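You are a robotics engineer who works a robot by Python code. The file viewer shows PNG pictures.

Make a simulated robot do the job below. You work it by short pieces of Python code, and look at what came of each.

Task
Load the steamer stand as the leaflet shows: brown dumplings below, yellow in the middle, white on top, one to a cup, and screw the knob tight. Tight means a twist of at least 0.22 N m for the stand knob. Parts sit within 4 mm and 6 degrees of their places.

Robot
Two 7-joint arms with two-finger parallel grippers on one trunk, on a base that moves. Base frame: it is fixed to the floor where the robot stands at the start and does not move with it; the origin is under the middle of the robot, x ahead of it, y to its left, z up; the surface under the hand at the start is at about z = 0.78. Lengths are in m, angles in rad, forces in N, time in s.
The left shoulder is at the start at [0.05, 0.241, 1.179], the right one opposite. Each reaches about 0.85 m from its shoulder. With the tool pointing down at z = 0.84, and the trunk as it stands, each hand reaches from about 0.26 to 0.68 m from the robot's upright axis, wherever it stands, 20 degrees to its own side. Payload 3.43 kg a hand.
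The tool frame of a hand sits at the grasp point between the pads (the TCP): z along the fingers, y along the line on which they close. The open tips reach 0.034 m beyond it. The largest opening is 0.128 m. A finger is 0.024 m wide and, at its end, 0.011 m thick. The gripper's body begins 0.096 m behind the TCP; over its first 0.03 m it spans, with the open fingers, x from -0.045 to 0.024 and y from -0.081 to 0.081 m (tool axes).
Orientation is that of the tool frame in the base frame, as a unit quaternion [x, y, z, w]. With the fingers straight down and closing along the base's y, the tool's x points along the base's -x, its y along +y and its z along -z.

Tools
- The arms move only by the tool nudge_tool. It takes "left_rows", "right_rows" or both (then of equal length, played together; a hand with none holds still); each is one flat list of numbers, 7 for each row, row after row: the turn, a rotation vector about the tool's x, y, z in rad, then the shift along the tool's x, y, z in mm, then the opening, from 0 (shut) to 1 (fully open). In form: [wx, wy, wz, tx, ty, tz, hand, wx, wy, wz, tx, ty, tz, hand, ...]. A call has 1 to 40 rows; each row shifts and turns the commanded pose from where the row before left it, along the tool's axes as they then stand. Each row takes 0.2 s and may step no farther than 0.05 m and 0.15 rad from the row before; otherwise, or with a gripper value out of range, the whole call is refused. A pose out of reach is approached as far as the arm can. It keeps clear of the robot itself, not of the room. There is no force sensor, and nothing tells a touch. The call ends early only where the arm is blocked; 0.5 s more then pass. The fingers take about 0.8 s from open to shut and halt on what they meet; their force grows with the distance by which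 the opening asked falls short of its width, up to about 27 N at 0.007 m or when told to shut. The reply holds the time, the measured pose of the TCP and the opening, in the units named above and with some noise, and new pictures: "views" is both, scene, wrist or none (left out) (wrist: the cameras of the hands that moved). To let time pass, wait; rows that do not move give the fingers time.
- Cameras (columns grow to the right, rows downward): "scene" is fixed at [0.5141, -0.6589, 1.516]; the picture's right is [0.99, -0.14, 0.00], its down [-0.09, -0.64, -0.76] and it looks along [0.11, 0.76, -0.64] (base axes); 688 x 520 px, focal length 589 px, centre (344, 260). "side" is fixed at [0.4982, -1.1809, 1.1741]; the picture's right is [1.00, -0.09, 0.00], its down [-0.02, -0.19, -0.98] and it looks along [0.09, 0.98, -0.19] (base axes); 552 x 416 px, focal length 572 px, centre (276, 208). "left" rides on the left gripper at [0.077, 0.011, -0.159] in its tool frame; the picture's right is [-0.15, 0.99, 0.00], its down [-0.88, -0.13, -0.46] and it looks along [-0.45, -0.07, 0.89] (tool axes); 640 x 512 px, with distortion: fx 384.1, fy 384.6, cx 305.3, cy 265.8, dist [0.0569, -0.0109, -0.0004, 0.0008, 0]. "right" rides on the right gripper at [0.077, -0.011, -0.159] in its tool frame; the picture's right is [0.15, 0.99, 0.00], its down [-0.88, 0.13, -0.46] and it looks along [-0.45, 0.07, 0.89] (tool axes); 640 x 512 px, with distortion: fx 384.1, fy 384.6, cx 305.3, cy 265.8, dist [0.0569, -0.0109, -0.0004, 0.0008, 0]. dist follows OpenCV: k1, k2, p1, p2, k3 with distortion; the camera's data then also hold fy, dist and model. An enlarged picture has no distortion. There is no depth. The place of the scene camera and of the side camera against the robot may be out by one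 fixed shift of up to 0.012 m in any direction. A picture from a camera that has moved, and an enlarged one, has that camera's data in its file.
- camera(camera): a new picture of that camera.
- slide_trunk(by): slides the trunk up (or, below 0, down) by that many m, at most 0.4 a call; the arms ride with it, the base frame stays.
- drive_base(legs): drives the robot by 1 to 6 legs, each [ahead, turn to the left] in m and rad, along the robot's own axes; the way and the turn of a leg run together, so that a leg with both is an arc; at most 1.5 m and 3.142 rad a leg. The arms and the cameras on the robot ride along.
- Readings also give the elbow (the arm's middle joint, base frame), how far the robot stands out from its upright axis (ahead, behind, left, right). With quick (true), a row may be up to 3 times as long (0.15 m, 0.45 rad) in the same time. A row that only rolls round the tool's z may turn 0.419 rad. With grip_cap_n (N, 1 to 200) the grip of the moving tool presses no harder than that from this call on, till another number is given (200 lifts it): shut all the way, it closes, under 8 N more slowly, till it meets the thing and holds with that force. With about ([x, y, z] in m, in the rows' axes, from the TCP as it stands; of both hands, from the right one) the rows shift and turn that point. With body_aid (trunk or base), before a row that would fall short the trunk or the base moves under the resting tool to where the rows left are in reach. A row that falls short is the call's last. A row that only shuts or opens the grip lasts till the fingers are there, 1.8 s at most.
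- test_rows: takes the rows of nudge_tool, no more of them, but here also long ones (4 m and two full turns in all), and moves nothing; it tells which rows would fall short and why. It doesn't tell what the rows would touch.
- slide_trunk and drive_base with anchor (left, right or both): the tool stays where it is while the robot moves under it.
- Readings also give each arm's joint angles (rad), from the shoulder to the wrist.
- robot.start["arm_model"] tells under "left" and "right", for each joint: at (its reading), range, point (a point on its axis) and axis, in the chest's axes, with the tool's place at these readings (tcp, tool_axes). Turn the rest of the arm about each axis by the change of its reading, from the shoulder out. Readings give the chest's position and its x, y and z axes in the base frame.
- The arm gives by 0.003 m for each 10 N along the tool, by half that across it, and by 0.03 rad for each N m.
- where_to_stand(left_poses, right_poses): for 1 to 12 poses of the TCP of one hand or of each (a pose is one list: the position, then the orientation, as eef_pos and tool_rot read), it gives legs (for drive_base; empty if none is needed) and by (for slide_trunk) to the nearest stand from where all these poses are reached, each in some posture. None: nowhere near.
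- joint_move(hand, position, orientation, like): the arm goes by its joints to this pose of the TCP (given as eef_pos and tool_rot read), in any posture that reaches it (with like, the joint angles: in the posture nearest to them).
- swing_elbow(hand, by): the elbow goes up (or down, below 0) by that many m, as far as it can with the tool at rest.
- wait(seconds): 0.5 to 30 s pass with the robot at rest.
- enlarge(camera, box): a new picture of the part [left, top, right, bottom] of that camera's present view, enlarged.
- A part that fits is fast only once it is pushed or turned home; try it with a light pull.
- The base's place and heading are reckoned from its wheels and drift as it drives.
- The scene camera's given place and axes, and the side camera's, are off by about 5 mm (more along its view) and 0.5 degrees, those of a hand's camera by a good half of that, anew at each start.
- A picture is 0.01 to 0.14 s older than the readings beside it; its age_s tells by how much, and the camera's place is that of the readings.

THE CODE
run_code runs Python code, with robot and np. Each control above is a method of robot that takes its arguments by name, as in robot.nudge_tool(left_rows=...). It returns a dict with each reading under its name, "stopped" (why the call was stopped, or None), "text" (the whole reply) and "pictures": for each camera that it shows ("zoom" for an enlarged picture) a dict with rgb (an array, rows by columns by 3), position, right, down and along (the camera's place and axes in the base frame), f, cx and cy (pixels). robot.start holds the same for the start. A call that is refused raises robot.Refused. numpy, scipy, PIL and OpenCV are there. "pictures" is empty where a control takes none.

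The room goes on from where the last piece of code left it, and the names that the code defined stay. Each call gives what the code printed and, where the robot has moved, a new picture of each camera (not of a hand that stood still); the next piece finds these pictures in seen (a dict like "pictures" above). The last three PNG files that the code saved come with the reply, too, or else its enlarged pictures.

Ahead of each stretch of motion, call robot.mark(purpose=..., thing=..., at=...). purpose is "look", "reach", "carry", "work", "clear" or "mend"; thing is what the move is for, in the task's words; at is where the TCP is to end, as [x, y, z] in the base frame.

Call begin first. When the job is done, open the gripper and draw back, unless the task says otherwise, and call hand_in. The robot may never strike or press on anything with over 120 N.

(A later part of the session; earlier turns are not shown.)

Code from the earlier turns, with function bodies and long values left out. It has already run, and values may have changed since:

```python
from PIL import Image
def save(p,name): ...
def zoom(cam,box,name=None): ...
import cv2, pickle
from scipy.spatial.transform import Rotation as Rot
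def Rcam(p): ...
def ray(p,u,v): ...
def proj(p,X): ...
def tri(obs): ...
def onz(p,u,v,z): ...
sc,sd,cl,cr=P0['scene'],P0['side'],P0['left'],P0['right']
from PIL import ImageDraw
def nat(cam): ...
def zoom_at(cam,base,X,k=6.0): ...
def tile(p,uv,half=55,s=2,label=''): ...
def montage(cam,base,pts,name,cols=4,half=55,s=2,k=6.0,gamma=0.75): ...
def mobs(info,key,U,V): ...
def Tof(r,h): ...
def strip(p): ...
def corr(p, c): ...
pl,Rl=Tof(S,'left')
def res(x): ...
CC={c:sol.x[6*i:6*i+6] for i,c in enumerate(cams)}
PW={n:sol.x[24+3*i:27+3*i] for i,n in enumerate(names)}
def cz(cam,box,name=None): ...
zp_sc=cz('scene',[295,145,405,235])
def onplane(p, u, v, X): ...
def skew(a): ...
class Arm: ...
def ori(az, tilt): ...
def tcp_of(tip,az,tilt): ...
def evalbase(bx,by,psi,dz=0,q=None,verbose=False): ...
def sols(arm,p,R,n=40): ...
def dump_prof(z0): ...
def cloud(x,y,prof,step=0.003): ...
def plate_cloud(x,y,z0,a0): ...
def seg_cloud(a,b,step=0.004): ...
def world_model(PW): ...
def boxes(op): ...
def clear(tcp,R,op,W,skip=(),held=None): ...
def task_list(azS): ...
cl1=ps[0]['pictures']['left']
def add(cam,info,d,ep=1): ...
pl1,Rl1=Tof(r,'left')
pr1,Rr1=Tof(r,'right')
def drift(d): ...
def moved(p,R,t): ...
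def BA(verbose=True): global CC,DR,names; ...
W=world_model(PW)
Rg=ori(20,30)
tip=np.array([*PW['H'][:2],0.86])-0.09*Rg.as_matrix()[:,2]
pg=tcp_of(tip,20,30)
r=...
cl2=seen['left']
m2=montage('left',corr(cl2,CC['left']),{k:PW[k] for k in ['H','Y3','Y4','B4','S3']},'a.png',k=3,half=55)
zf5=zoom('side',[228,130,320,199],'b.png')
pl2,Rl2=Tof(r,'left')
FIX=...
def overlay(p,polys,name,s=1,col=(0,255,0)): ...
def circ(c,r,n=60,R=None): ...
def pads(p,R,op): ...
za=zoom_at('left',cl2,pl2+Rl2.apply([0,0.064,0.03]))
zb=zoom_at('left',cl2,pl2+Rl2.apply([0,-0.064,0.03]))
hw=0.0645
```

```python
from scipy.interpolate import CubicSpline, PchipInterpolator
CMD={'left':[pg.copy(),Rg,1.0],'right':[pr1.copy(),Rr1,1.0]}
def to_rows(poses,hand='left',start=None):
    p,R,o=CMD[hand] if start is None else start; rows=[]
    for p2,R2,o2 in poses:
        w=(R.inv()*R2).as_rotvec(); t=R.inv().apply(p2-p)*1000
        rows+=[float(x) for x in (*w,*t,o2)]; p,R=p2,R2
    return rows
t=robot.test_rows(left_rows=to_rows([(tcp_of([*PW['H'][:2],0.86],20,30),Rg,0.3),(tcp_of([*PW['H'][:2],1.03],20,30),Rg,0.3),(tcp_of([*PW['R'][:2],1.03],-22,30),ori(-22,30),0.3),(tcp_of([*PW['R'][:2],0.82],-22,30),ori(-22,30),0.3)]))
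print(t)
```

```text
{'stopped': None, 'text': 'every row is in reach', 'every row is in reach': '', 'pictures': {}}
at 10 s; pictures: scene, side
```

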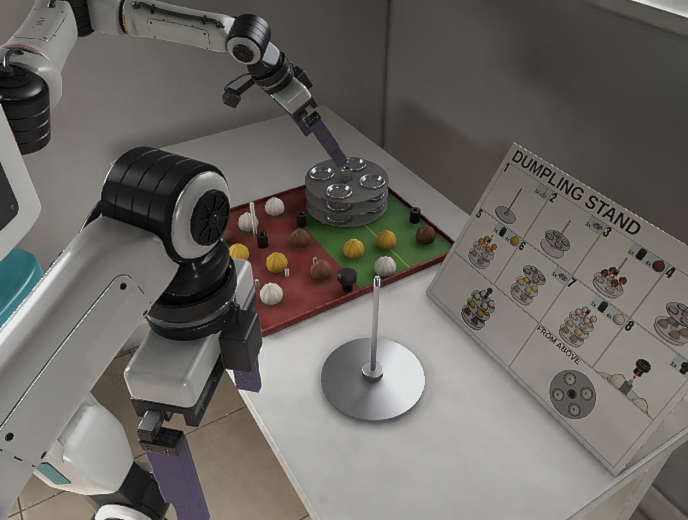

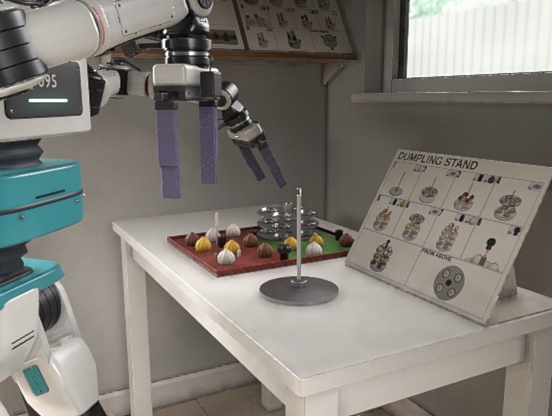

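```python
FIX=[f for f in FIX if f[0]!='left']
MOUNT=[]
def log_mount(r,pic):
    p,R=Tof(r,'left'); MOUNT.append(np.r_[R.inv().apply(pic['position']-p),(R.inv()*Rot.from_matrix(Rcam(pic).T)).as_rotvec()])
for pic,(p_,R_) in((cl,(pl,Rl)),(cl1,(pl1,Rl1)),(cl2,(pl2,Rl2))):
    MOUNT.append(np.r_[R_.inv().apply(pic['position']-p_),(R_.inv()*Rot.from_matrix(Rcam(pic).T)).as_rotvec()])
def tool_from_cam(pic):
    m=np.mean(MOUNT,0); R=Rot.from_matrix(Rcam(pic).T)*Rot.from_rotvec(m[3:]).inv(); return pic['position']-R.apply(m[:3]),R
pt,Rt=tool_from_cam(cl2)
for z,s,pts in((za,1,[(301,111),(302,369)]),(zb,-1,[(260,122),(335,360)])):
    for x,(u,v) in zip((0.012,-0.012),pts): FIX.append(('left',strip(z),u,v,pt+Rt.apply([x,s*hw,0.034]),1))
BA(False); print(PW['H'],PW['R'],CC['left'])
# state: fingertip centre x,y,z, azimuth, lean, opening (m)
ST=np.array([*tip,20,30,0.128])
OFF=np.zeros(3)
def wp(xyz,az,tilt,op,r=0.0,v=0.045): return (np.array([*xyz,az,tilt,op],float),r,v)
def pose_of(s): return tcp_of(s[:3],s[3],s[4]),ori(s[3],s[4]),float(np.clip(s[5]/0.128,0,1))
def plan(wps,st=None,acc=0.018,wmax=0.14,vend=0.004):
    P=[ST.copy() if st is None else st]+[w[0] for w in wps]; rad=[0]+[w[1] for w in wps]; V=[None]+[w[2] for w in wps]
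    pts=[P[0]]; vs=[V[1]]
    def line(a,b,v):
        n=max(2,int(max(np.linalg.norm((b-a)[:3])/0.001,np.abs(b-a)[3:5].max()/0.3)))
        for t in np.linspace(0,1,n+1)[1:]: pts.append(a+(b-a)*t); vs.append(v)
    cur=P[0]
    for i in range(1,len(P)):
        if i<len(P)-1 and rad[i]>0:
            la=np.linalg.norm((P[i]-P[i-1])[:3]); lb=np.linalg.norm((P[i+1]-P[i])[:3])
            fa=min(rad[i]/la,np.linalg.norm((P[i]-cur)[:3])/la); fb=min(rad[i]/lb,1.0 if (i+1==len(P)-1 or rad[i+1]==0) else 0.5)
            a=P[i]+(P[i-1]-P[i])*fa; b=P[i]+(P[i+1]-P[i])*fb
            if np.linalg.norm(a-cur)>1e-9: line(cur,a,V[i])
            for t in np.linspace(0,1,80)[1:]: pts.append((1-t)**2*a+2*t*(1-t)*P[i]+t*t*b); vs.append(V[i]*(1-t)+V[i+1]*t)
            cur=b
        else:
            if np.linalg.norm(P[i]-cur)>1e-9: line(cur,P[i],V[i])
            cur=P[i]
    pts=np.array(pts); vs=np.array(vs)
    a=np.radians(pts[:,3]); b=np.radians(pts[:,4]); tcp=pts[:,:3]-0.034*np.c_[np.sin(b)*np.cos(a),np.sin(b)*np.sin(a),-np.cos(b)]
    ds=np.maximum(np.linalg.norm(np.diff(tcp,axis=0),axis=1),np.hypot(np.diff(a),np.diff(b))/wmax*0.045)+1e-9
    v=vs.copy(); v[0]=min(v[0],0.008); v[-1]=min(v[-1],vend)
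    for i in range(1,len(v)): v[i]=min(v[i],np.sqrt(v[i-1]**2+2*acc*ds[i-1]))
    for i in range(len(v)-2,-1,-1): v[i]=min(v[i],np.sqrt(v[i+1]**2+2*acc*ds[i]))
    T=np.r_[0,np.cumsum(ds/(0.5*(v[1:]+v[:-1])))]; n=max(1,int(np.ceil(T[-1])))
    tt=np.linspace(0,T[-1],n+1)[1:]
    return np.array([np.interp(tt,T,pts[:,j]) for j in range(6)]).T
def check(states,skip=(),st=None,W_=None):
    prev=ST if st is None else st; worst=(9,None,None,None)
    for i,s in enumerate(states):
        for t in(0.25,0.5,0.75,1):
            x=prev+(s-prev)*t; c=clear(tcp_of(x[:3],x[3],x[4]),ori(x[3],x[4]),max(x[5],0.0),W if W_ is None else W_,skip)
            if c[0]<worst[0]: worst=(round(c[0],4),c[1],c[2],i)
        prev=s
    return worst
LOG=[]
def run(states,views='wrist',test=True,**kw):
    global ST,r
    poses=[pose_of(s) for s in states]; rows=to_rows(poses,start=pose_of(ST))
    if test:
        t=robot.test_rows(left_rows=rows)
        if 'every row is in reach' not in t['text']: print('TEST:',t['text']); raise RuntimeError('not in reach')
    r=robot.nudge_tool(left_rows=rows,views=views,**kw)
    ST=np.array(states[-1],float); p,R=Tof(r,'left'); pc,Rc,_=pose_of(ST)
    msg='t=%.1f rows=%d stopped=%s read-cmd mm %s rot %s open %.4f'%(r['time_s'],len(states),r['stopped'],np.round((p-pc)*1000,1),np.round((R*Rc.inv()).as_rotvec(),4),r['left_opening'])
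    if 'left' in r['pictures']:
        log_mount(r,r['pictures']['left']); p2,R2=tool_from_cam(r['pictures']['left']); msg+=' | cam-cmd %s %s'%(np.round((p2-pc)*1000,1),np.round((R2*Rc.inv()).as_rotvec(),4))
    print(msg); print('  q',r['left_joint angles'],'elbow',r['left_elbow'],'chest z',r['chest position'][2]); LOG.append((ST.copy(),r['time_s'],p-pc))
    if r['stopped'] or 'short' in r['text']: print(r['text']); raise RuntimeError('stopped')
    return r
def grip(op,**kw):
    s=ST.copy(); s[5]=op; return run([s],test=False,**kw)
def u2(az): return np.array([np.cos(np.radians(az)),np.sin(np.radians(az)),0])
W=world_model(PW)
g=np.array([*PW['H'][:2],PW['H'][2]-0.015])+0.004*u2(20)
zt=Rg.as_matrix()[:,2]
sts=plan([wp(g-0.03*zt,20,30,0.038,v=0.02),wp(g,20,30,0.036,v=0.015)])
print(len(sts),check(sts))
run(sts)
zoom('scene',[290,130,405,217],'a.png'); z=corr(zoom_at('left',r['pictures']['left'],PW['H'],k=3),CC['left']); overlay(z,[circ(PW['H'],0.012)],'b.png')
```

```text
[0.6646 0.3735 0.8752] [ 0.6323 -0.0963  0.9934] [ 0.0044  0.0011  0.0005  0.0006 -0.0018  0.0012]
6 (0.0048, 'P1', 3, 5)
t=12.0 rows=6 stopped=None read-cmd mm [ 0.8 -0.9  0.1] rot [-0.0021  0.0037 -0.002 ] open 0.0364 | cam-cmd [-0.9 -1.1 -0.5] [-0.0028  0.0025 -0.0023]
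  q [1.206, 1.756, -1.546, 1.649, 1.23, -0.826, 0.792] elbow [0.2638, 0.3777, 1.1932] chest z 1.1807
at 12 s; pictures: scene, left, side, a.png, b.png
```

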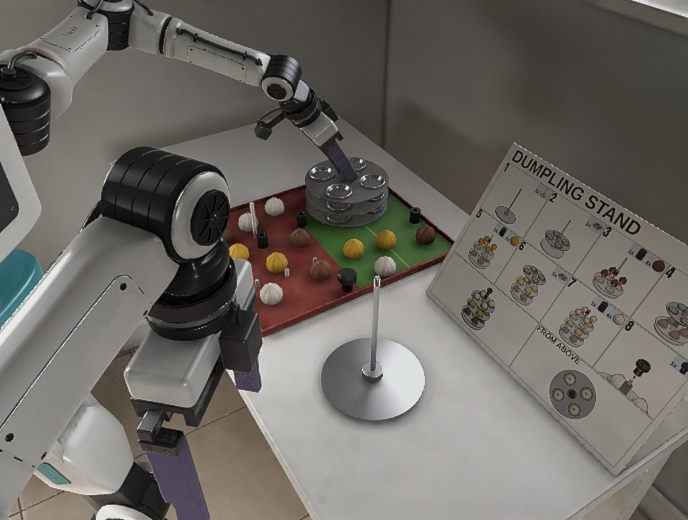

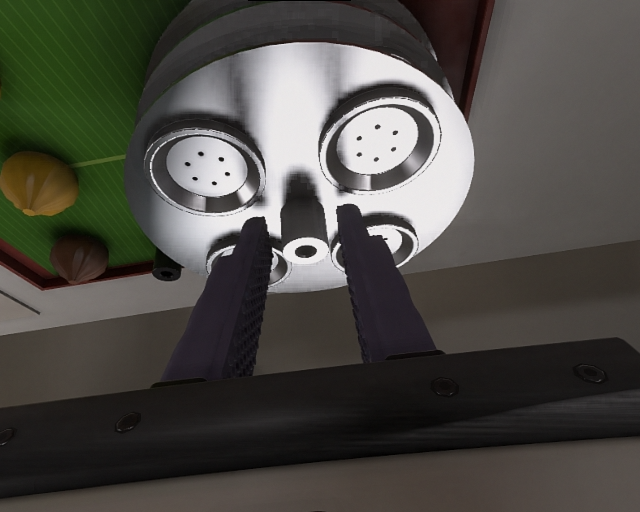

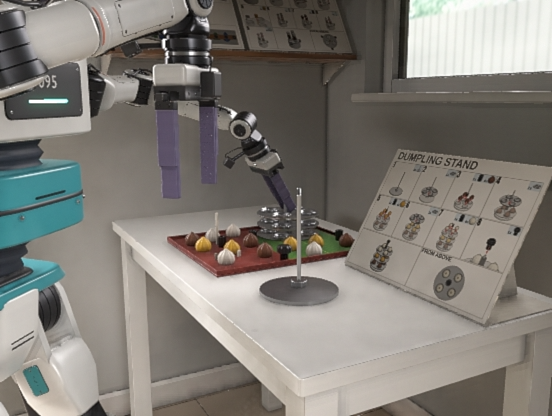

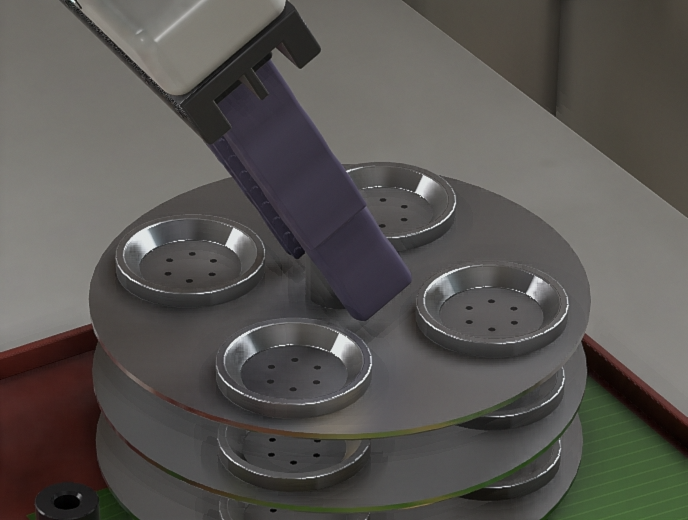

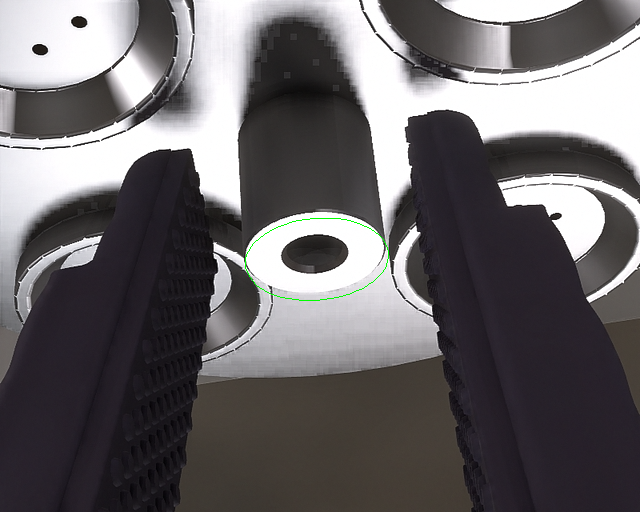

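```python
grip(0.0)
zg=zoom_at('left',r['pictures']['left'],PW['H'],k=3); save(zg,'a.png')
assert 0.018<r['left_opening']<0.026
AZS=-22.0
top=np.array([*PW['R'][:2],PW['R'][2]+0.015+0.010])+0.004*u2(AZS)
robot.mark(purpose='carry',thing='first steamer plate onto the rod',at=[float(x) for x in tcp_of([top[0],top[1],0.821],AZS,30)])
sts=plan([wp(g+[0,0,0.09],20,30,0,r=0.06,v=0.03),wp([top[0]+0.0,top[1]+0.17,top[2]+0.02],-8,30,0,r=0.1,v=0.042),wp(top+[0,0,0.018],AZS,30,0,r=0.015,v=0.04),wp(top,AZS,30,0,v=0.012)],acc=0.012)
print(len(sts),check(sts,skip=('P1',))); print(sts[:,:4])
run(sts)
```

```text
t=12.8 rows=1 stopped=None read-cmd mm [ 0.7 -0.8  0.2] rot [-0.0021  0.0037 -0.002 ] open 0.0231 | cam-cmd [-0.6 -0.9 -0.3] [-0.0027  0.0025 -0.0021]
  q [1.206, 1.758, -1.546, 1.649, 1.23, -0.824, 0.792] elbow [0.2638, 0.3777, 1.1932] chest z 1.1807
17 (0.0115, 'P2', 3, 0)
[[  0.6683   0.3749   0.8734  20.    ]
 [  0.6683   0.3747   0.8977  19.9785]
 [  0.6675   0.3674   0.9279  19.3105]
 [  0.6651   0.3448   0.9544  17.2192]
 [  0.6612   0.3083   0.9696  13.8394]
 [  0.657    0.2688   0.9811  10.1905]
 [  0.6528   0.2294   0.9926   6.5399]
 [  0.6486   0.1899   1.0041   2.888 ]
 [  0.6444   0.1504   1.0154  -0.7602]
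 [  0.641    0.1106   1.0248  -4.3623]
 [  0.6383   0.0708   1.0318  -7.8938]
 [  0.6367   0.0309   1.0361 -11.3333]
 [  0.636   -0.0087   1.0375 -14.6554]
 [  0.636   -0.0479   1.037  -17.887 ]
 [  0.636   -0.0801   1.0366 -20.5412]
 [  0.636   -0.097    1.0277 -21.9302]
 [  0.636   -0.0978   1.0184 -22.    ]]
t=16.7 rows=17 stopped=None read-cmd mm [-1.1 -0.2  0.1] rot [0.0009 0.0043 0.0028] open 0.0231 | cam-cmd [-0.8 -0.2  0.2] [0.0027 0.0017 0.0011]
  q [1.452, 0.946, -1.185, 2.04, 1.19, -1.585, 0.993] elbow [0.4573, 0.2322, 1.1691] chest z 1.1829
at 17 s; pictures: scene, left, side, a.png
```

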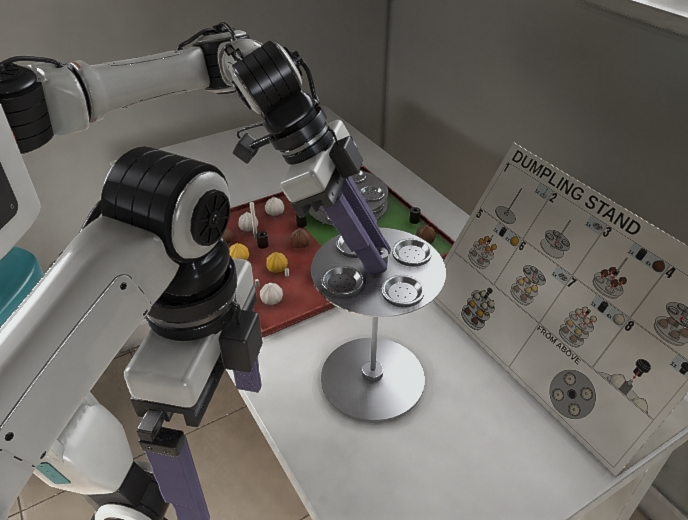

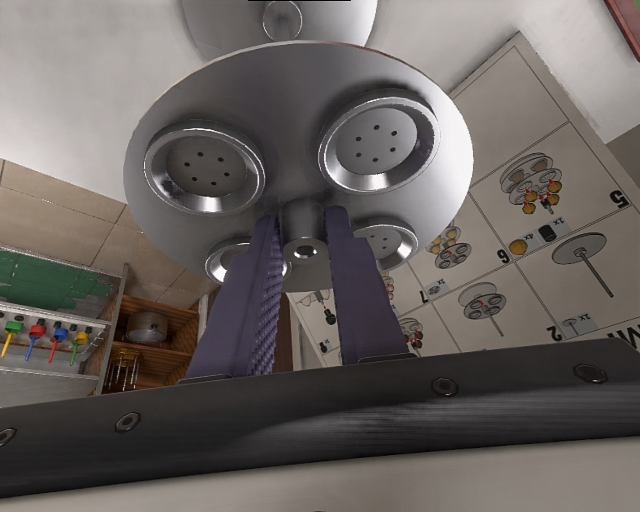

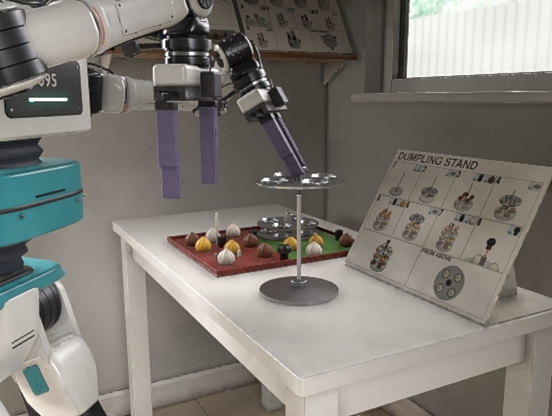

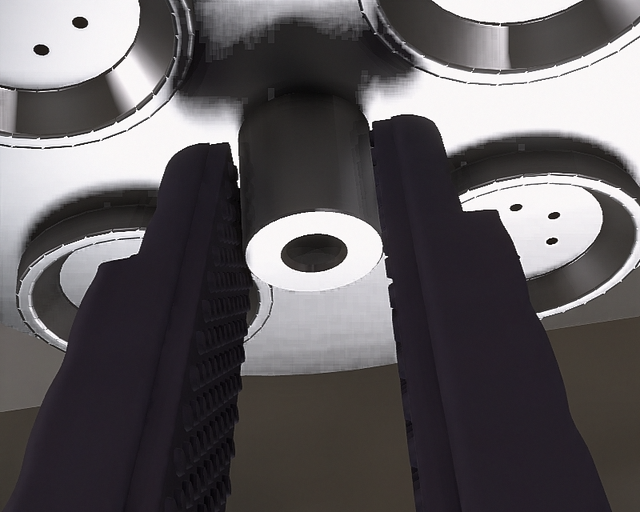

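```python
Rt_=PW['R']; pc=np.array([Rt_[0],Rt_[1],Rt_[2]+0.010])
def plate_polys(c,a0):
    P=[circ(c,0.088),circ(c+[0,0,0.0035],0.088),circ(c+[0,0,0.03],0.012),[c+[0,0,0.03]]]
    for k in range(4): P+=[[c+0.055*u2(a0+90*k)+[0,0,0.0035]],circ(c+0.055*u2(a0+90*k)+[0,0,0.01],0.026)]
    return P
A0=PW['cupang']-20+AZS
z1=cz('scene',[300,210,455,327]); z2=cz('side',[252,150,348,222]); z3=cz('left',[110,0,490,304])
rodp=[[Rt_],[PW['C']],[PW['C'],Rt_]]
overlay(z1,plate_polys(pc,A0),'a.png'); overlay(z2,plate_polys(pc,A0)+[[Rt_]],'b.png'); overlay(z3,plate_polys(pc,A0)+[[PW['C']],circ(PW['C'],0.016)],'c.png')
```

```text
at 17 s; pictures: a.png, b.png, c.png
```

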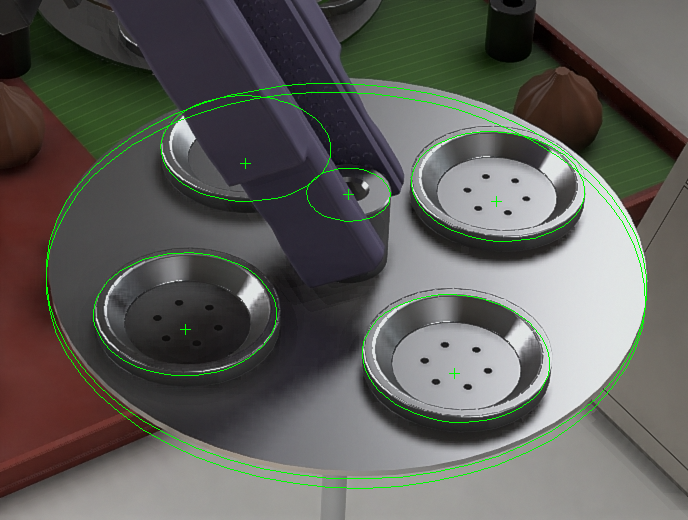

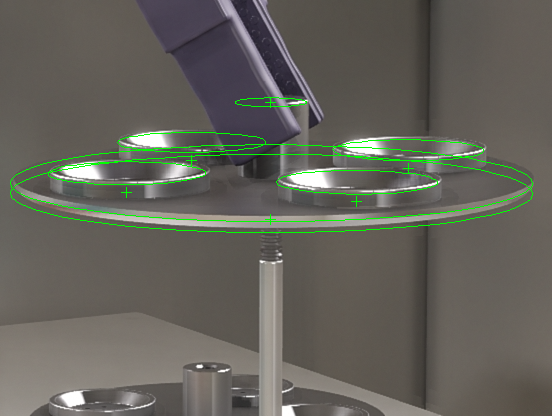

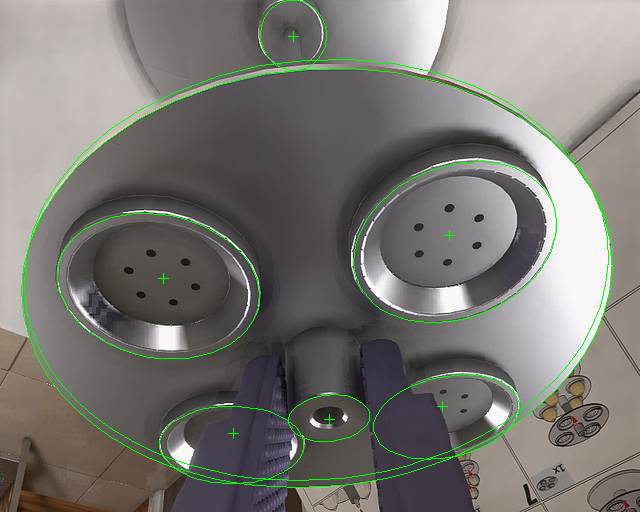

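```python
from scipy import ndimage as ndi
def cup_center(p,X,dbg=False):
    # six steam holes on a ring of about 8 mm round the cup's centre
    g=p['rgb'].astype(float).mean(2); d=np.linalg.norm(X-p['position']); s=p['f']/d*0.001
    resp=(ndi.gaussian_filter(g,2.2*s)-ndi.gaussian_filter(g,0.6*s))/(ndi.gaussian_filter(g,2.2*s)+5)
    ring=proj(p,circ(X,0.0135)); m=np.zeros(g.shape,np.uint8); cv2.fillPoly(m,[ring.astype(np.int32)],1)
    mx=(resp==ndi.maximum_filter(resp,int(3*s)|1))&(m>0); vv,uu=np.nonzero(mx); o=np.argsort(-resp[vv,uu])[:6]; pts=[]
    for v,u in zip(vv[o],uu[o]):
        k=int(1.5*s)+1; w=np.maximum(resp[v-k:v+k+1,u-k:u+k+1]-0.4*resp[v,u],0); yy,xx=np.mgrid[v-k:v+k+1,u-k:u+k+1]; pts.append([(w*xx).sum()/w.sum(),(w*yy).sum()/w.sum()])
    Q=np.array([onz(p,u,v,X[2]) for u,v in pts]); c=Q.mean(0); rr=np.linalg.norm(Q-c,axis=1)
    return c,rr.mean(),rr.std()
zp_sc2=corr({**zp_sc,**{k:sc[k] for k in('position','right','down','along')}},CC['scene'])
for k in range(4):
    X=PW['H']+[0,0,-0.0265]+0.055*u2(PW['cupang']+90*k); c,m,s=cup_center(zp_sc2,X); print('stack',k,(c-X)*1000,round(m,4),round(s,4))
for k in range(4):
    X=pc+[0,0,0.0035]+0.055*u2(A0+90*k)
    for cam,base,kk in(('scene',sc,6),('left',seen['left'],4)):
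        try:
            z=corr(zoom_at(cam,base,X,k=kk),CC[cam]); c,m,s=cup_center(z,X); print(cam,k,(c-X)*1000,round(m,4),round(s,4))
        except Exception as e: print(cam,k,e)
zc=corr(zoom_at('left',seen['left'],PW['C']),CC['left']); overlay(zc,[circ(PW['C'],0.016),[PW['C']],circ(PW['C']+[0,0,0.05],0.004)],'a.png')
zs=corr(zoom_at('side',sd,pc),CC['side']); overlay(zs,[[pc+[0,0,0.03]],[pc+[0,0,-0.024]]],'b.png',s=2)
zs2=corr(zoom_at('scene',sc,pc+[0,0,0.02]),CC['scene']); overlay(zs2,[[pc+[0,0,0.03]],circ(pc+[0,0,0.03],0.012)],'c.png')
```

```text
stack 0 [ 2.1221 -0.1321  0.    ] 0.0092 0.0018
stack 1 [0.3736 1.4314 0.    ] 0.009 0.0
stack 2 [0.4062 1.8254 0.    ] 0.009 0.0
stack 3 [0.1929 1.7933 0.    ] 0.009 0.0
scene 0 [0.9693 3.4376 0.    ] 0.009 0.0
left 0 [-0.1556  1.5688  0.    ] 0.0078 0.0015
scene 1 [-1.0248 -4.4653  0.    ] 0.0089 0.0037
left 1 [-0.093 -0.335  0.   ] 0.009 0.0
scene 2 [1.0871 2.769  0.    ] 0.009 0.0
left 2 [ 0.0117 -0.274   0.    ] 0.009 0.0
scene 3 [1.2015 3.198  0.    ] 0.009 0.0
left 3 [2.169  2.7979 0.    ] 0.0048 0.0008
at 17 s; pictures: a.png, b.png, c.png
```

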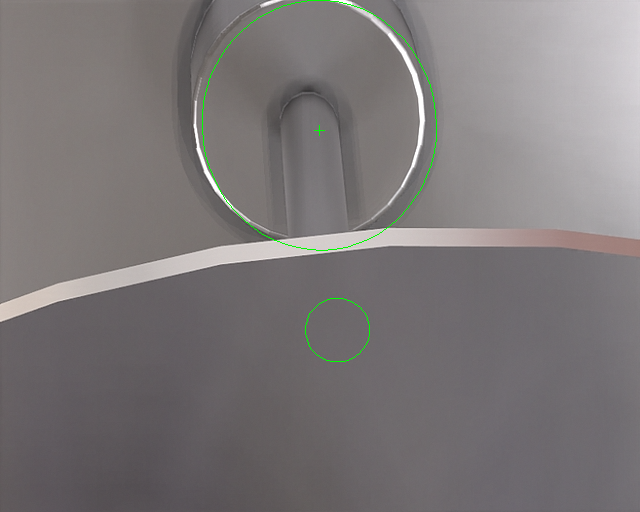

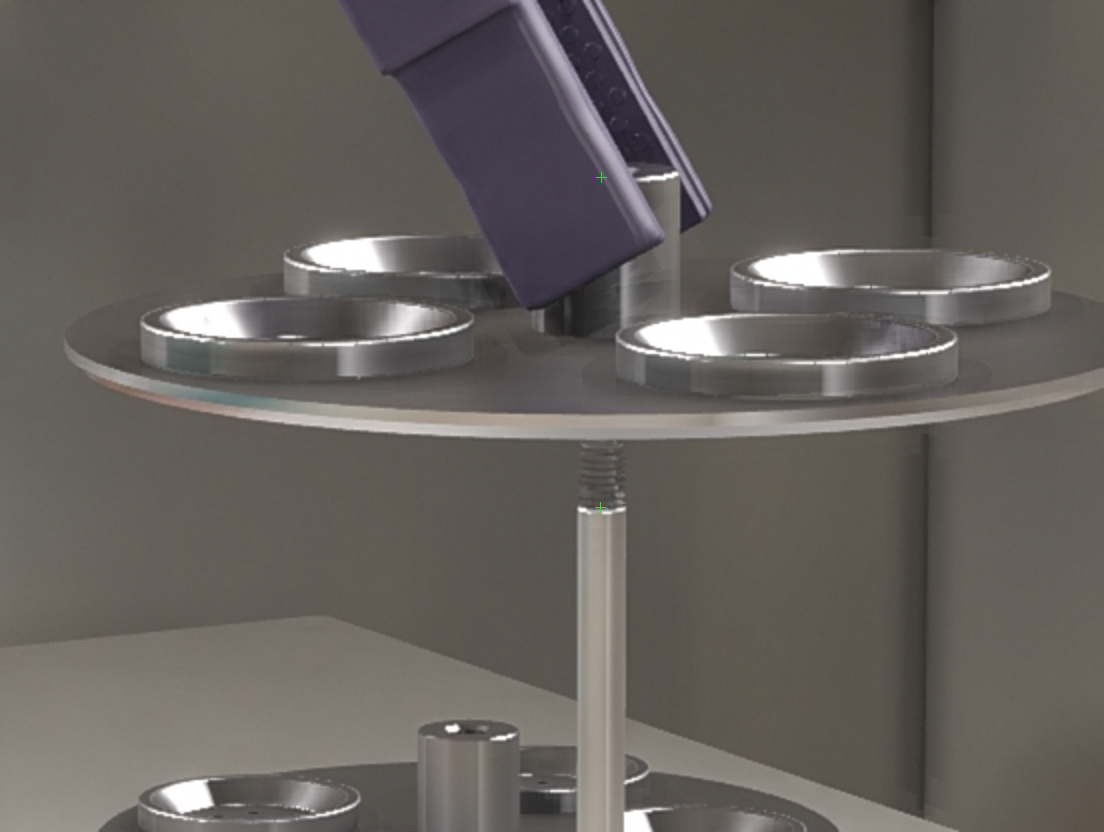

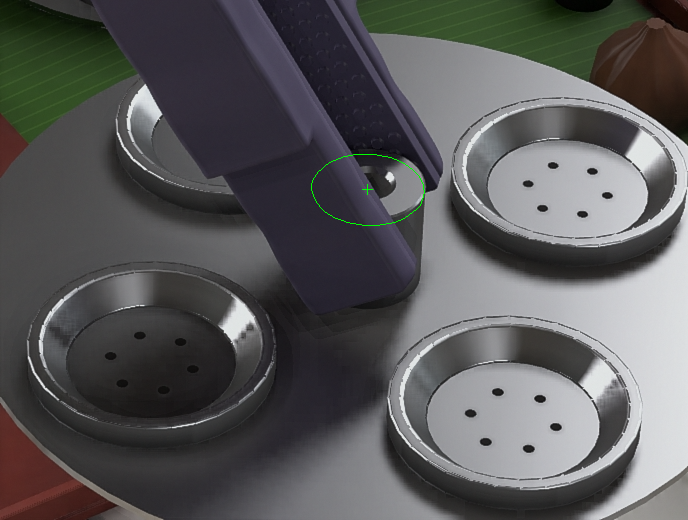

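```python
ax=ST[:3]+[-0.00065,-0.0009,0]
sts=plan([wp(ax+[0,0,-0.004],AZS,30,0,r=0.002,v=0.005),wp(ax+[0,0,-0.016],AZS,30,0,r=0.002,v=0.005),wp(ax+[0,0,-0.048],AZS,30,0,v=0.012)])
run(sts)
z2=cz('side',[252,165,348,237]); overlay(z2,[[PW['R']]],'a.png')
zoom('scene',[300,225,455,342],'b.png')
```

```text
t=18.2 rows=6 stopped=None read-cmd mm [-0.9 -0.6 -0.4] rot [0.0009 0.0043 0.0028] open 0.0231 | cam-cmd [-0.3 -0.9  0.6] [-0.0007  0.0027  0.0015]
  q [1.346, 0.965, -1.23, 2.068, 1.084, -1.497, 1.021] elbow [0.4469, 0.2418, 1.1439] chest z 1.1829
at 18 s; pictures: scene, left, side, a.png, b.png
```

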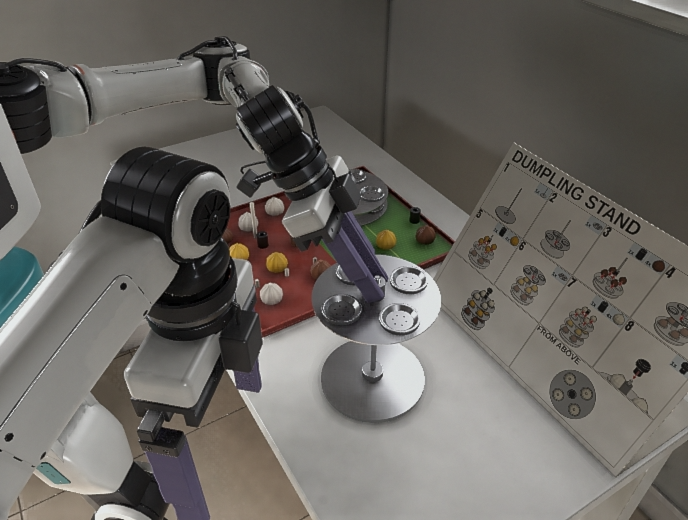

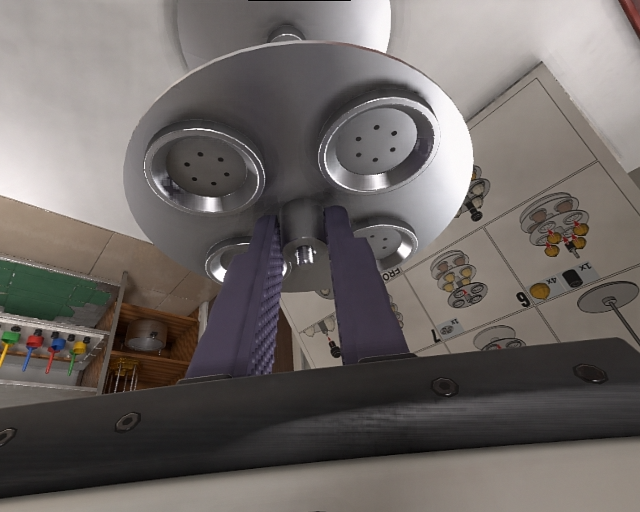

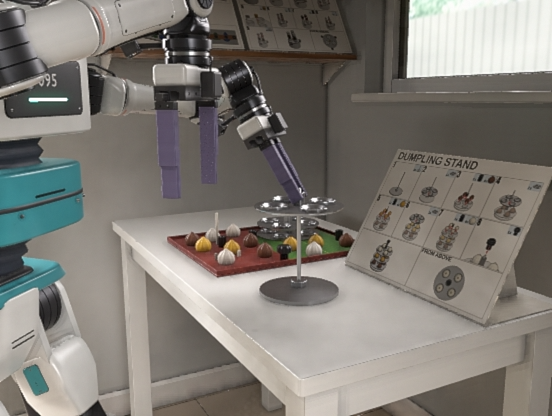

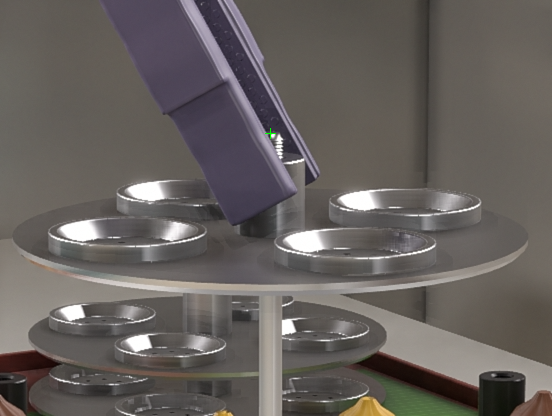

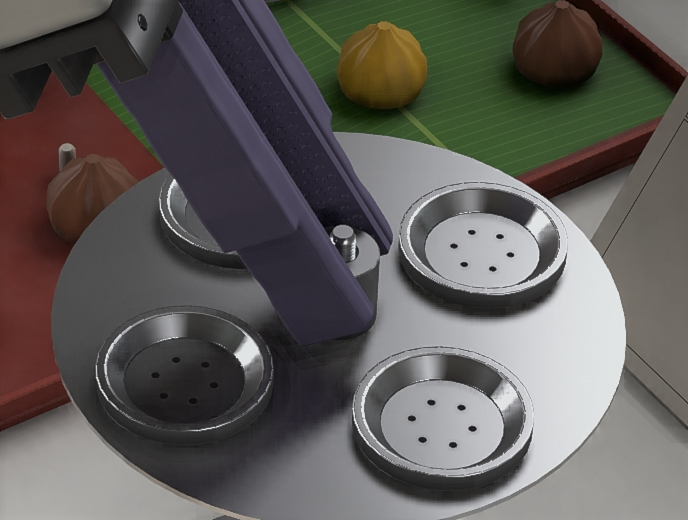

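```python
AX30=ax.copy()
sts=plan([wp([ax[0],ax[1],0.832],AZS,30,0,r=0.005,v=0.025),wp([ax[0],ax[1],0.8196],AZS,30,0,v=0.008)],acc=0.012,vend=0.002)
print(len(sts),clear(*pose_of(sts[-1])[:2],0.024,{'rod':cloud(*PW['R'][:2],[(0.90,0.004),(0.9934,0.004)])}))
run(sts)
z2=cz('side',[252,245,348,317]); overlay(z2,plate_polys(np.array([*PW['R'][:2],0.8055]),A0)[:3],'a.png')
zoom('side',[200,150,380,310],'b.png')
```

```text
8 (0.018591117247310208, 'rod', 6)
t=20.1 rows=8 stopped=None read-cmd mm [0.9 1.  0.9] rot [-0.0009  0.0022  0.0001] open 0.0231 | cam-cmd [1.1 0.7 0.4] [-0.0013 -0.0007  0.0025]
  q [1.075, 0.946, -1.391, 1.979, 0.754, -1.211, 1.105] elbow [0.4367, 0.2384, 1.0904] chest z 1.1792
at 20 s; pictures: scene, left, side, a.png, b.png
```

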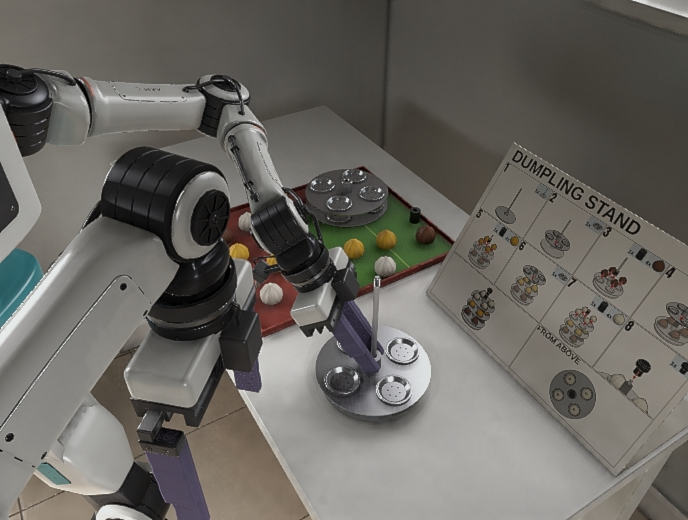

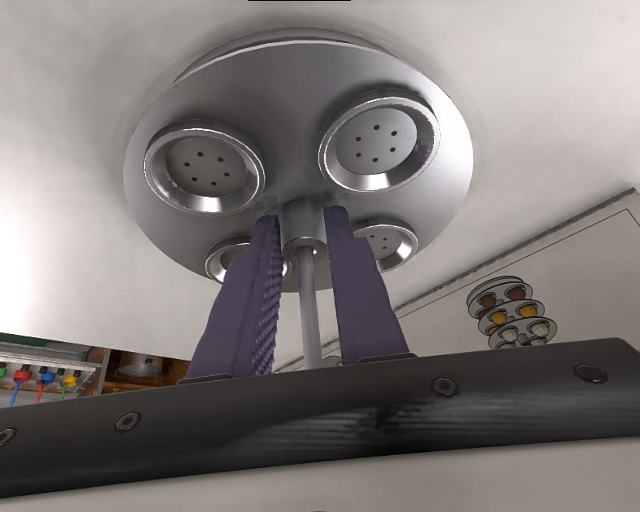

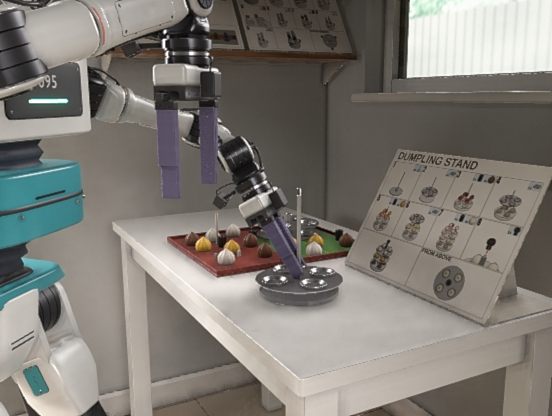

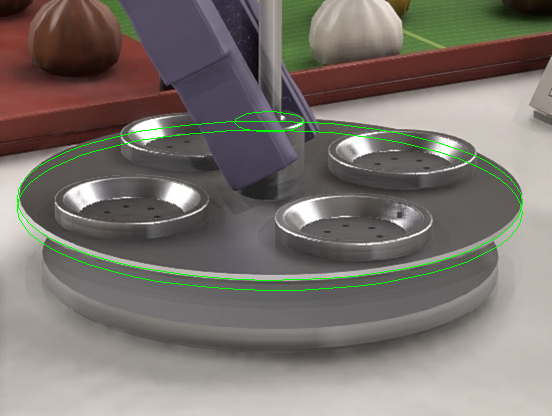

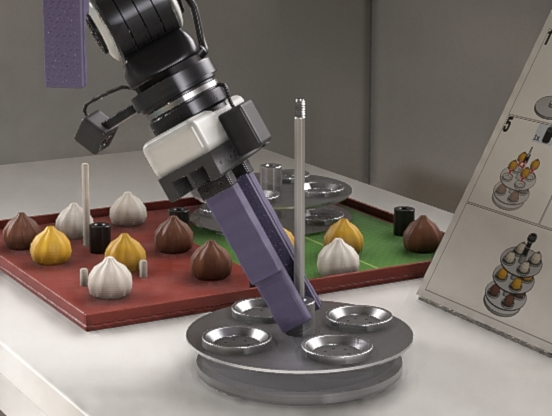

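```python
ZT=0.7855
W=world_model(PW)
RODXY=PW['R'][:2].copy(); ZC=0.806
W['P1']=plate_cloud(*RODXY,ZC,A0)
def zt_(az,tilt): return ori(az,tilt).as_matrix()[:,2]
robot.mark(purpose='clear',thing='first steamer plate',at=[float(x) for x in pose_of(ST)[0]-0.06*zt_(AZS,30)])
grip(0.036,views='none')
gS=np.array([*PW['S3'][:2],PW['S3'][2]-0.015])+0.004*u2(15)
s0=ST[:3].copy()
sts=plan([wp(s0-0.10*zt_(AZS,30),AZS,30,0.036,r=0.05,v=0.03),wp([0.64,0.10,0.925],-3,30,0.036,r=0.08),wp(gS-0.10*zt_(15,30),15,30,0.036,r=0.05),wp(gS-0.02*zt_(15,30),15,30,0.036,r=0.005,v=0.03),wp(gS,15,30,0.036,v=0.012)])
print(len(sts),check(sts),check(sts[3:-3],st=sts[2]),check(sts[-3:],st=sts[-4],skip=('S3',)))
```

```text
t=20.9 rows=1 stopped=None read-cmd mm [ 0.5 -0.3 -0.7] rot [ 0.0006 -0.0001  0.0007] open 0.0367
  q [1.072, 0.946, -1.393, 1.979, 0.75, -1.21, 1.107] elbow [0.4377, 0.2389, 1.0874] chest z 1.1791
17 (0.005, 'P1', 0, 0) (0.0238, 'rod', 3, 0) (0.0054, 'tray', 0, 2)
at 21 s; pictures: scene, left, side
```

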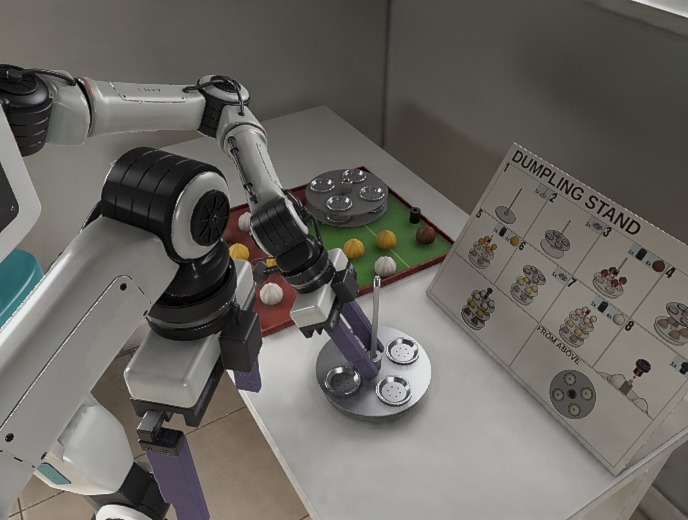

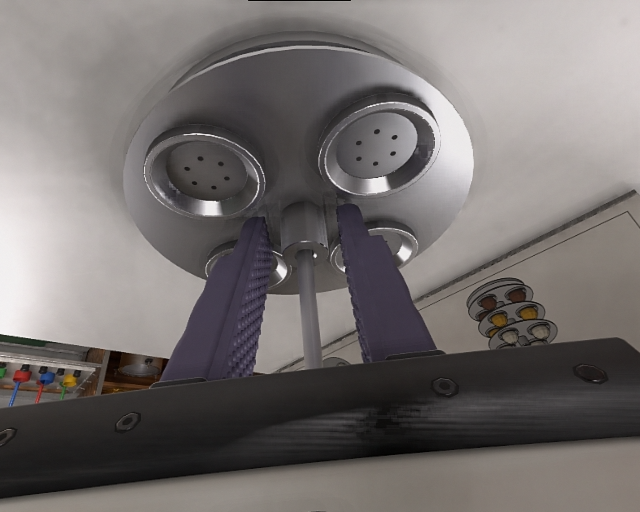

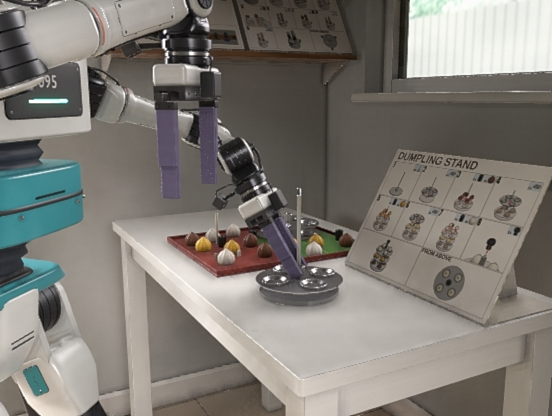

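```python
robot.mark(purpose='reach',thing='first spacer',at=[float(x) for x in tcp_of(gS,15,30)])
run(sts)
def look_held(X,rad,name,k=3):
    z=corr(zoom_at('left',r['pictures']['left'],X,k=k),CC['left']); z['rgb']=255*(z['rgb']/255)**0.7; overlay(z,[circ(X,rad),[X]],name); return z
zS=look_held(PW['S3'],0.011,'a.png')
def measure_cups(zfloor,a0,ks=range(4)):
    out={}
    for k in ks:
        X=np.array([*RODXY,zfloor])+0.055*u2(a0+90*k); z=corr(zoom_at('scene',sc,X),CC['scene']); c,m,s=cup_center(z,X); print('cup',k,(c-X)*1000,round(m,4),round(s,4))
        if s<0.0003: out[k]=c
    return out
cups1=measure_cups(0.8115,A0)
z2=cz('side',[252,245,348,317]); overlay(z2,plate_polys(np.array([*RODXY,0.807]),A0),'b.png')
z1=cz('scene',[300,310,455,427]); overlay(z1,plate_polys(np.array([*RODXY,0.807]),A0),'c.png')
```

```text
t=24.7 rows=17 stopped=None read-cmd mm [ 0.6  2.1 -1.3] rot [-0.0009 -0.0007 -0.0026] open 0.0367 | cam-cmd [-0.2  0.7 -1.6] [ 0.0003 -0.0013  0.0016]
  q [1.026, 1.239, -1.316, 1.148, 1.18, -0.822, 0.691] elbow [0.3853, 0.3107, 1.1255] chest z 1.1816
cup 0 [-0.3395 -0.5757  0.    ] 0.009 0.0
cup 1 [-0.1254 -1.1664  0.    ] 0.0089 0.0
cup 2 [ 0.4158 -0.8382  0.    ] 0.009 0.0
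cup 3 [ 0.1923 -0.2549  0.    ] 0.0089 0.0
at 25 s; pictures: scene, left, side, a.png, b.png, c.png
```

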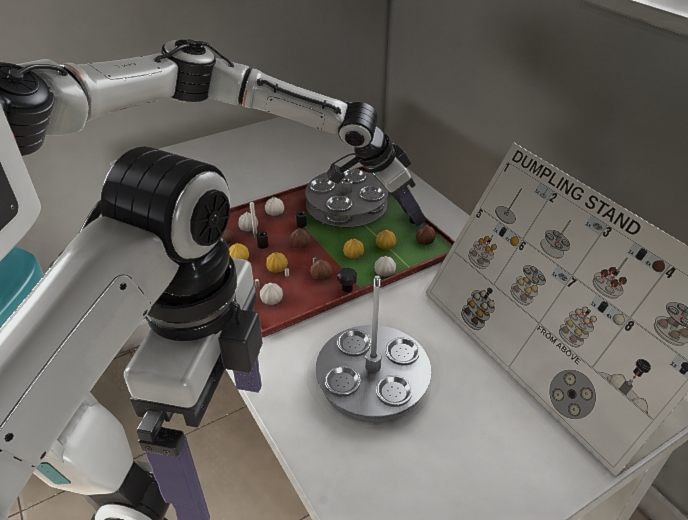

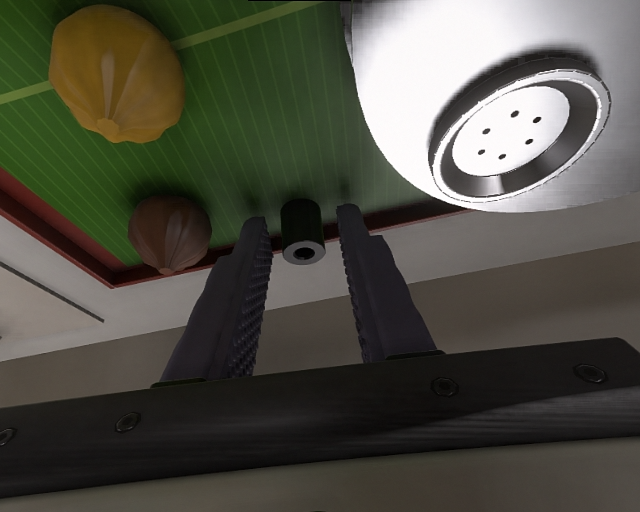

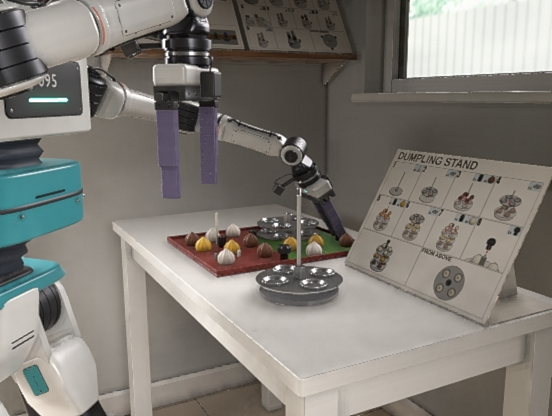

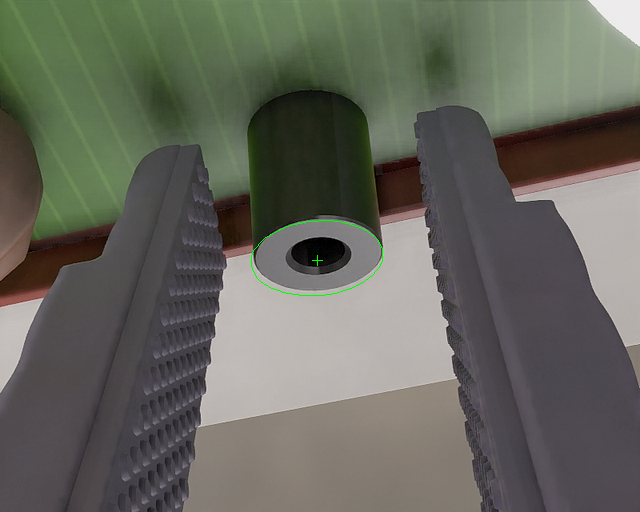

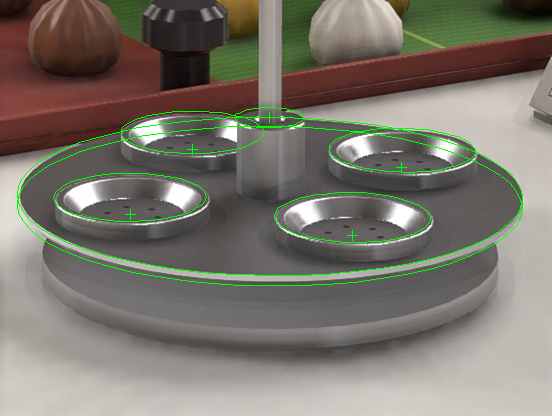

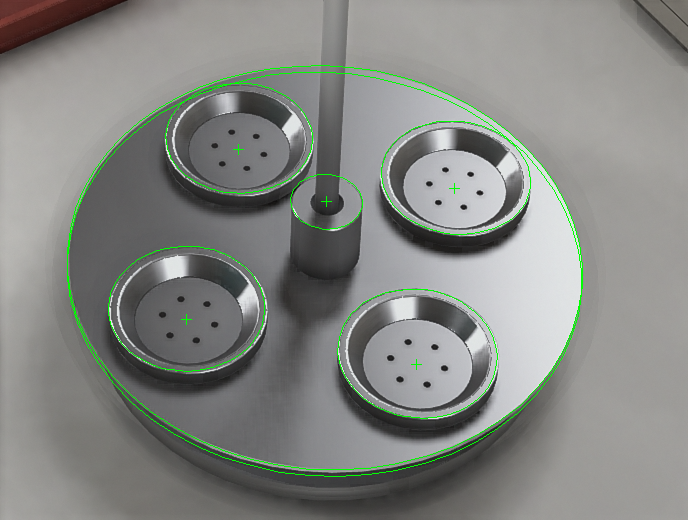

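```python
A0+=0.45
grip(0.0)
assert 0.018<r['left_opening']<0.026
top=np.array([AX30[0],AX30[1],PW['R'][2]+0.013+0.008])
robot.mark(purpose='carry',thing='first spacer onto the rod',at=[float(x) for x in tcp_of([top[0],top[1],0.849],AZS,30)])
sts=plan([wp(gS+[-0.01,0,0.08],15,30,0,r=0.06,v=0.03),wp([top[0]+0.025,top[1]+0.09,top[2]+0.022],-15,30,0,r=0.08,v=0.045),wp(top+[0,0,0.018],AZS,30,0,r=0.015,v=0.04),wp(top,AZS,30,0,v=0.012)],acc=0.015)
print(len(sts),check(sts[:-3],skip=('S3',))); print(sts[-6:,:4])
run(sts)
def over_rod(hgt,rad,gap=0.008):
    b=np.array([*PW['R'][:2],PW['R'][2]+gap]); t_=b+[0,0,hgt]; P=[circ(b,rad),circ(t_,rad),[t_],[PW['R']]]
    out=[]
    for cam,base,n in(('scene',sc,'a.png'),('side',sd,'b.png'),('left',r['pictures']['left'],'c.png')):
        z=corr(zoom_at(cam,base,b+[0,0,0.008],k=6 if cam!='left' else 4),CC[cam]); out.append(z); z=dict(z); z['rgb']=255*(z['rgb']/255)**0.7
        u,v=proj(z,b+[0,0,0.008]); h=(130 if cam!='left' else 190); im=overlay(z,P,None,s=3 if cam!='left' else 2); s=3 if cam!='left' else 2
        im.crop((int(u-h)*s,int(v-h)*s,int(u+h)*s,int(v+h)*s)).save(n); print(cam,'mm/px',round(1000*np.linalg.norm(b-z['position'])/z['f']/s,4))
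    return out
zz=over_rod(0.028,0.011)
```

```text
t=25.5 rows=1 stopped=None read-cmd mm [ 0.4  2.  -1.1] rot [ 0.     -0.0006  0.0018] open 0.0207 | cam-cmd [-0.3  0.7 -1.4] [ 0.0005 -0.0017  0.0016]
  q [1.026, 1.239, -1.316, 1.15, 1.178, -0.822, 0.693] elbow [0.3853, 0.3107, 1.1255] chest z 1.1816
15 (0.0099, 'tray', 0, 0)
[[  0.6792   0.0351   1.0126 -10.5957]
 [  0.6647  -0.0023   1.0269 -14.1171]
 [  0.6518  -0.0403   1.0342 -17.4266]
 [  0.6415  -0.0765   1.0334 -20.269 ]
 [  0.6357  -0.0975   1.025  -21.9025]
 [  0.6354  -0.0987   1.0144 -22.    ]]
t=28.9 rows=15 stopped=None read-cmd mm [-2.6  1.   0.3] rot [-0.0015 -0.0036 -0.0015] open 0.0207 | cam-cmd [-0.7  0.4 -0.6] [-0.0013 -0.0026 -0.0011]
  q [1.463, 0.953, -1.199, 2.049, 1.192, -1.576, 0.998] elbow [0.4548, 0.2347, 1.1633] chest z 1.1764
scene mm/px 0.0733
side mm/px 0.1083
left mm/px 0.0685
at 29 s; pictures: scene, left, side, a.png, b.png, c.png
```

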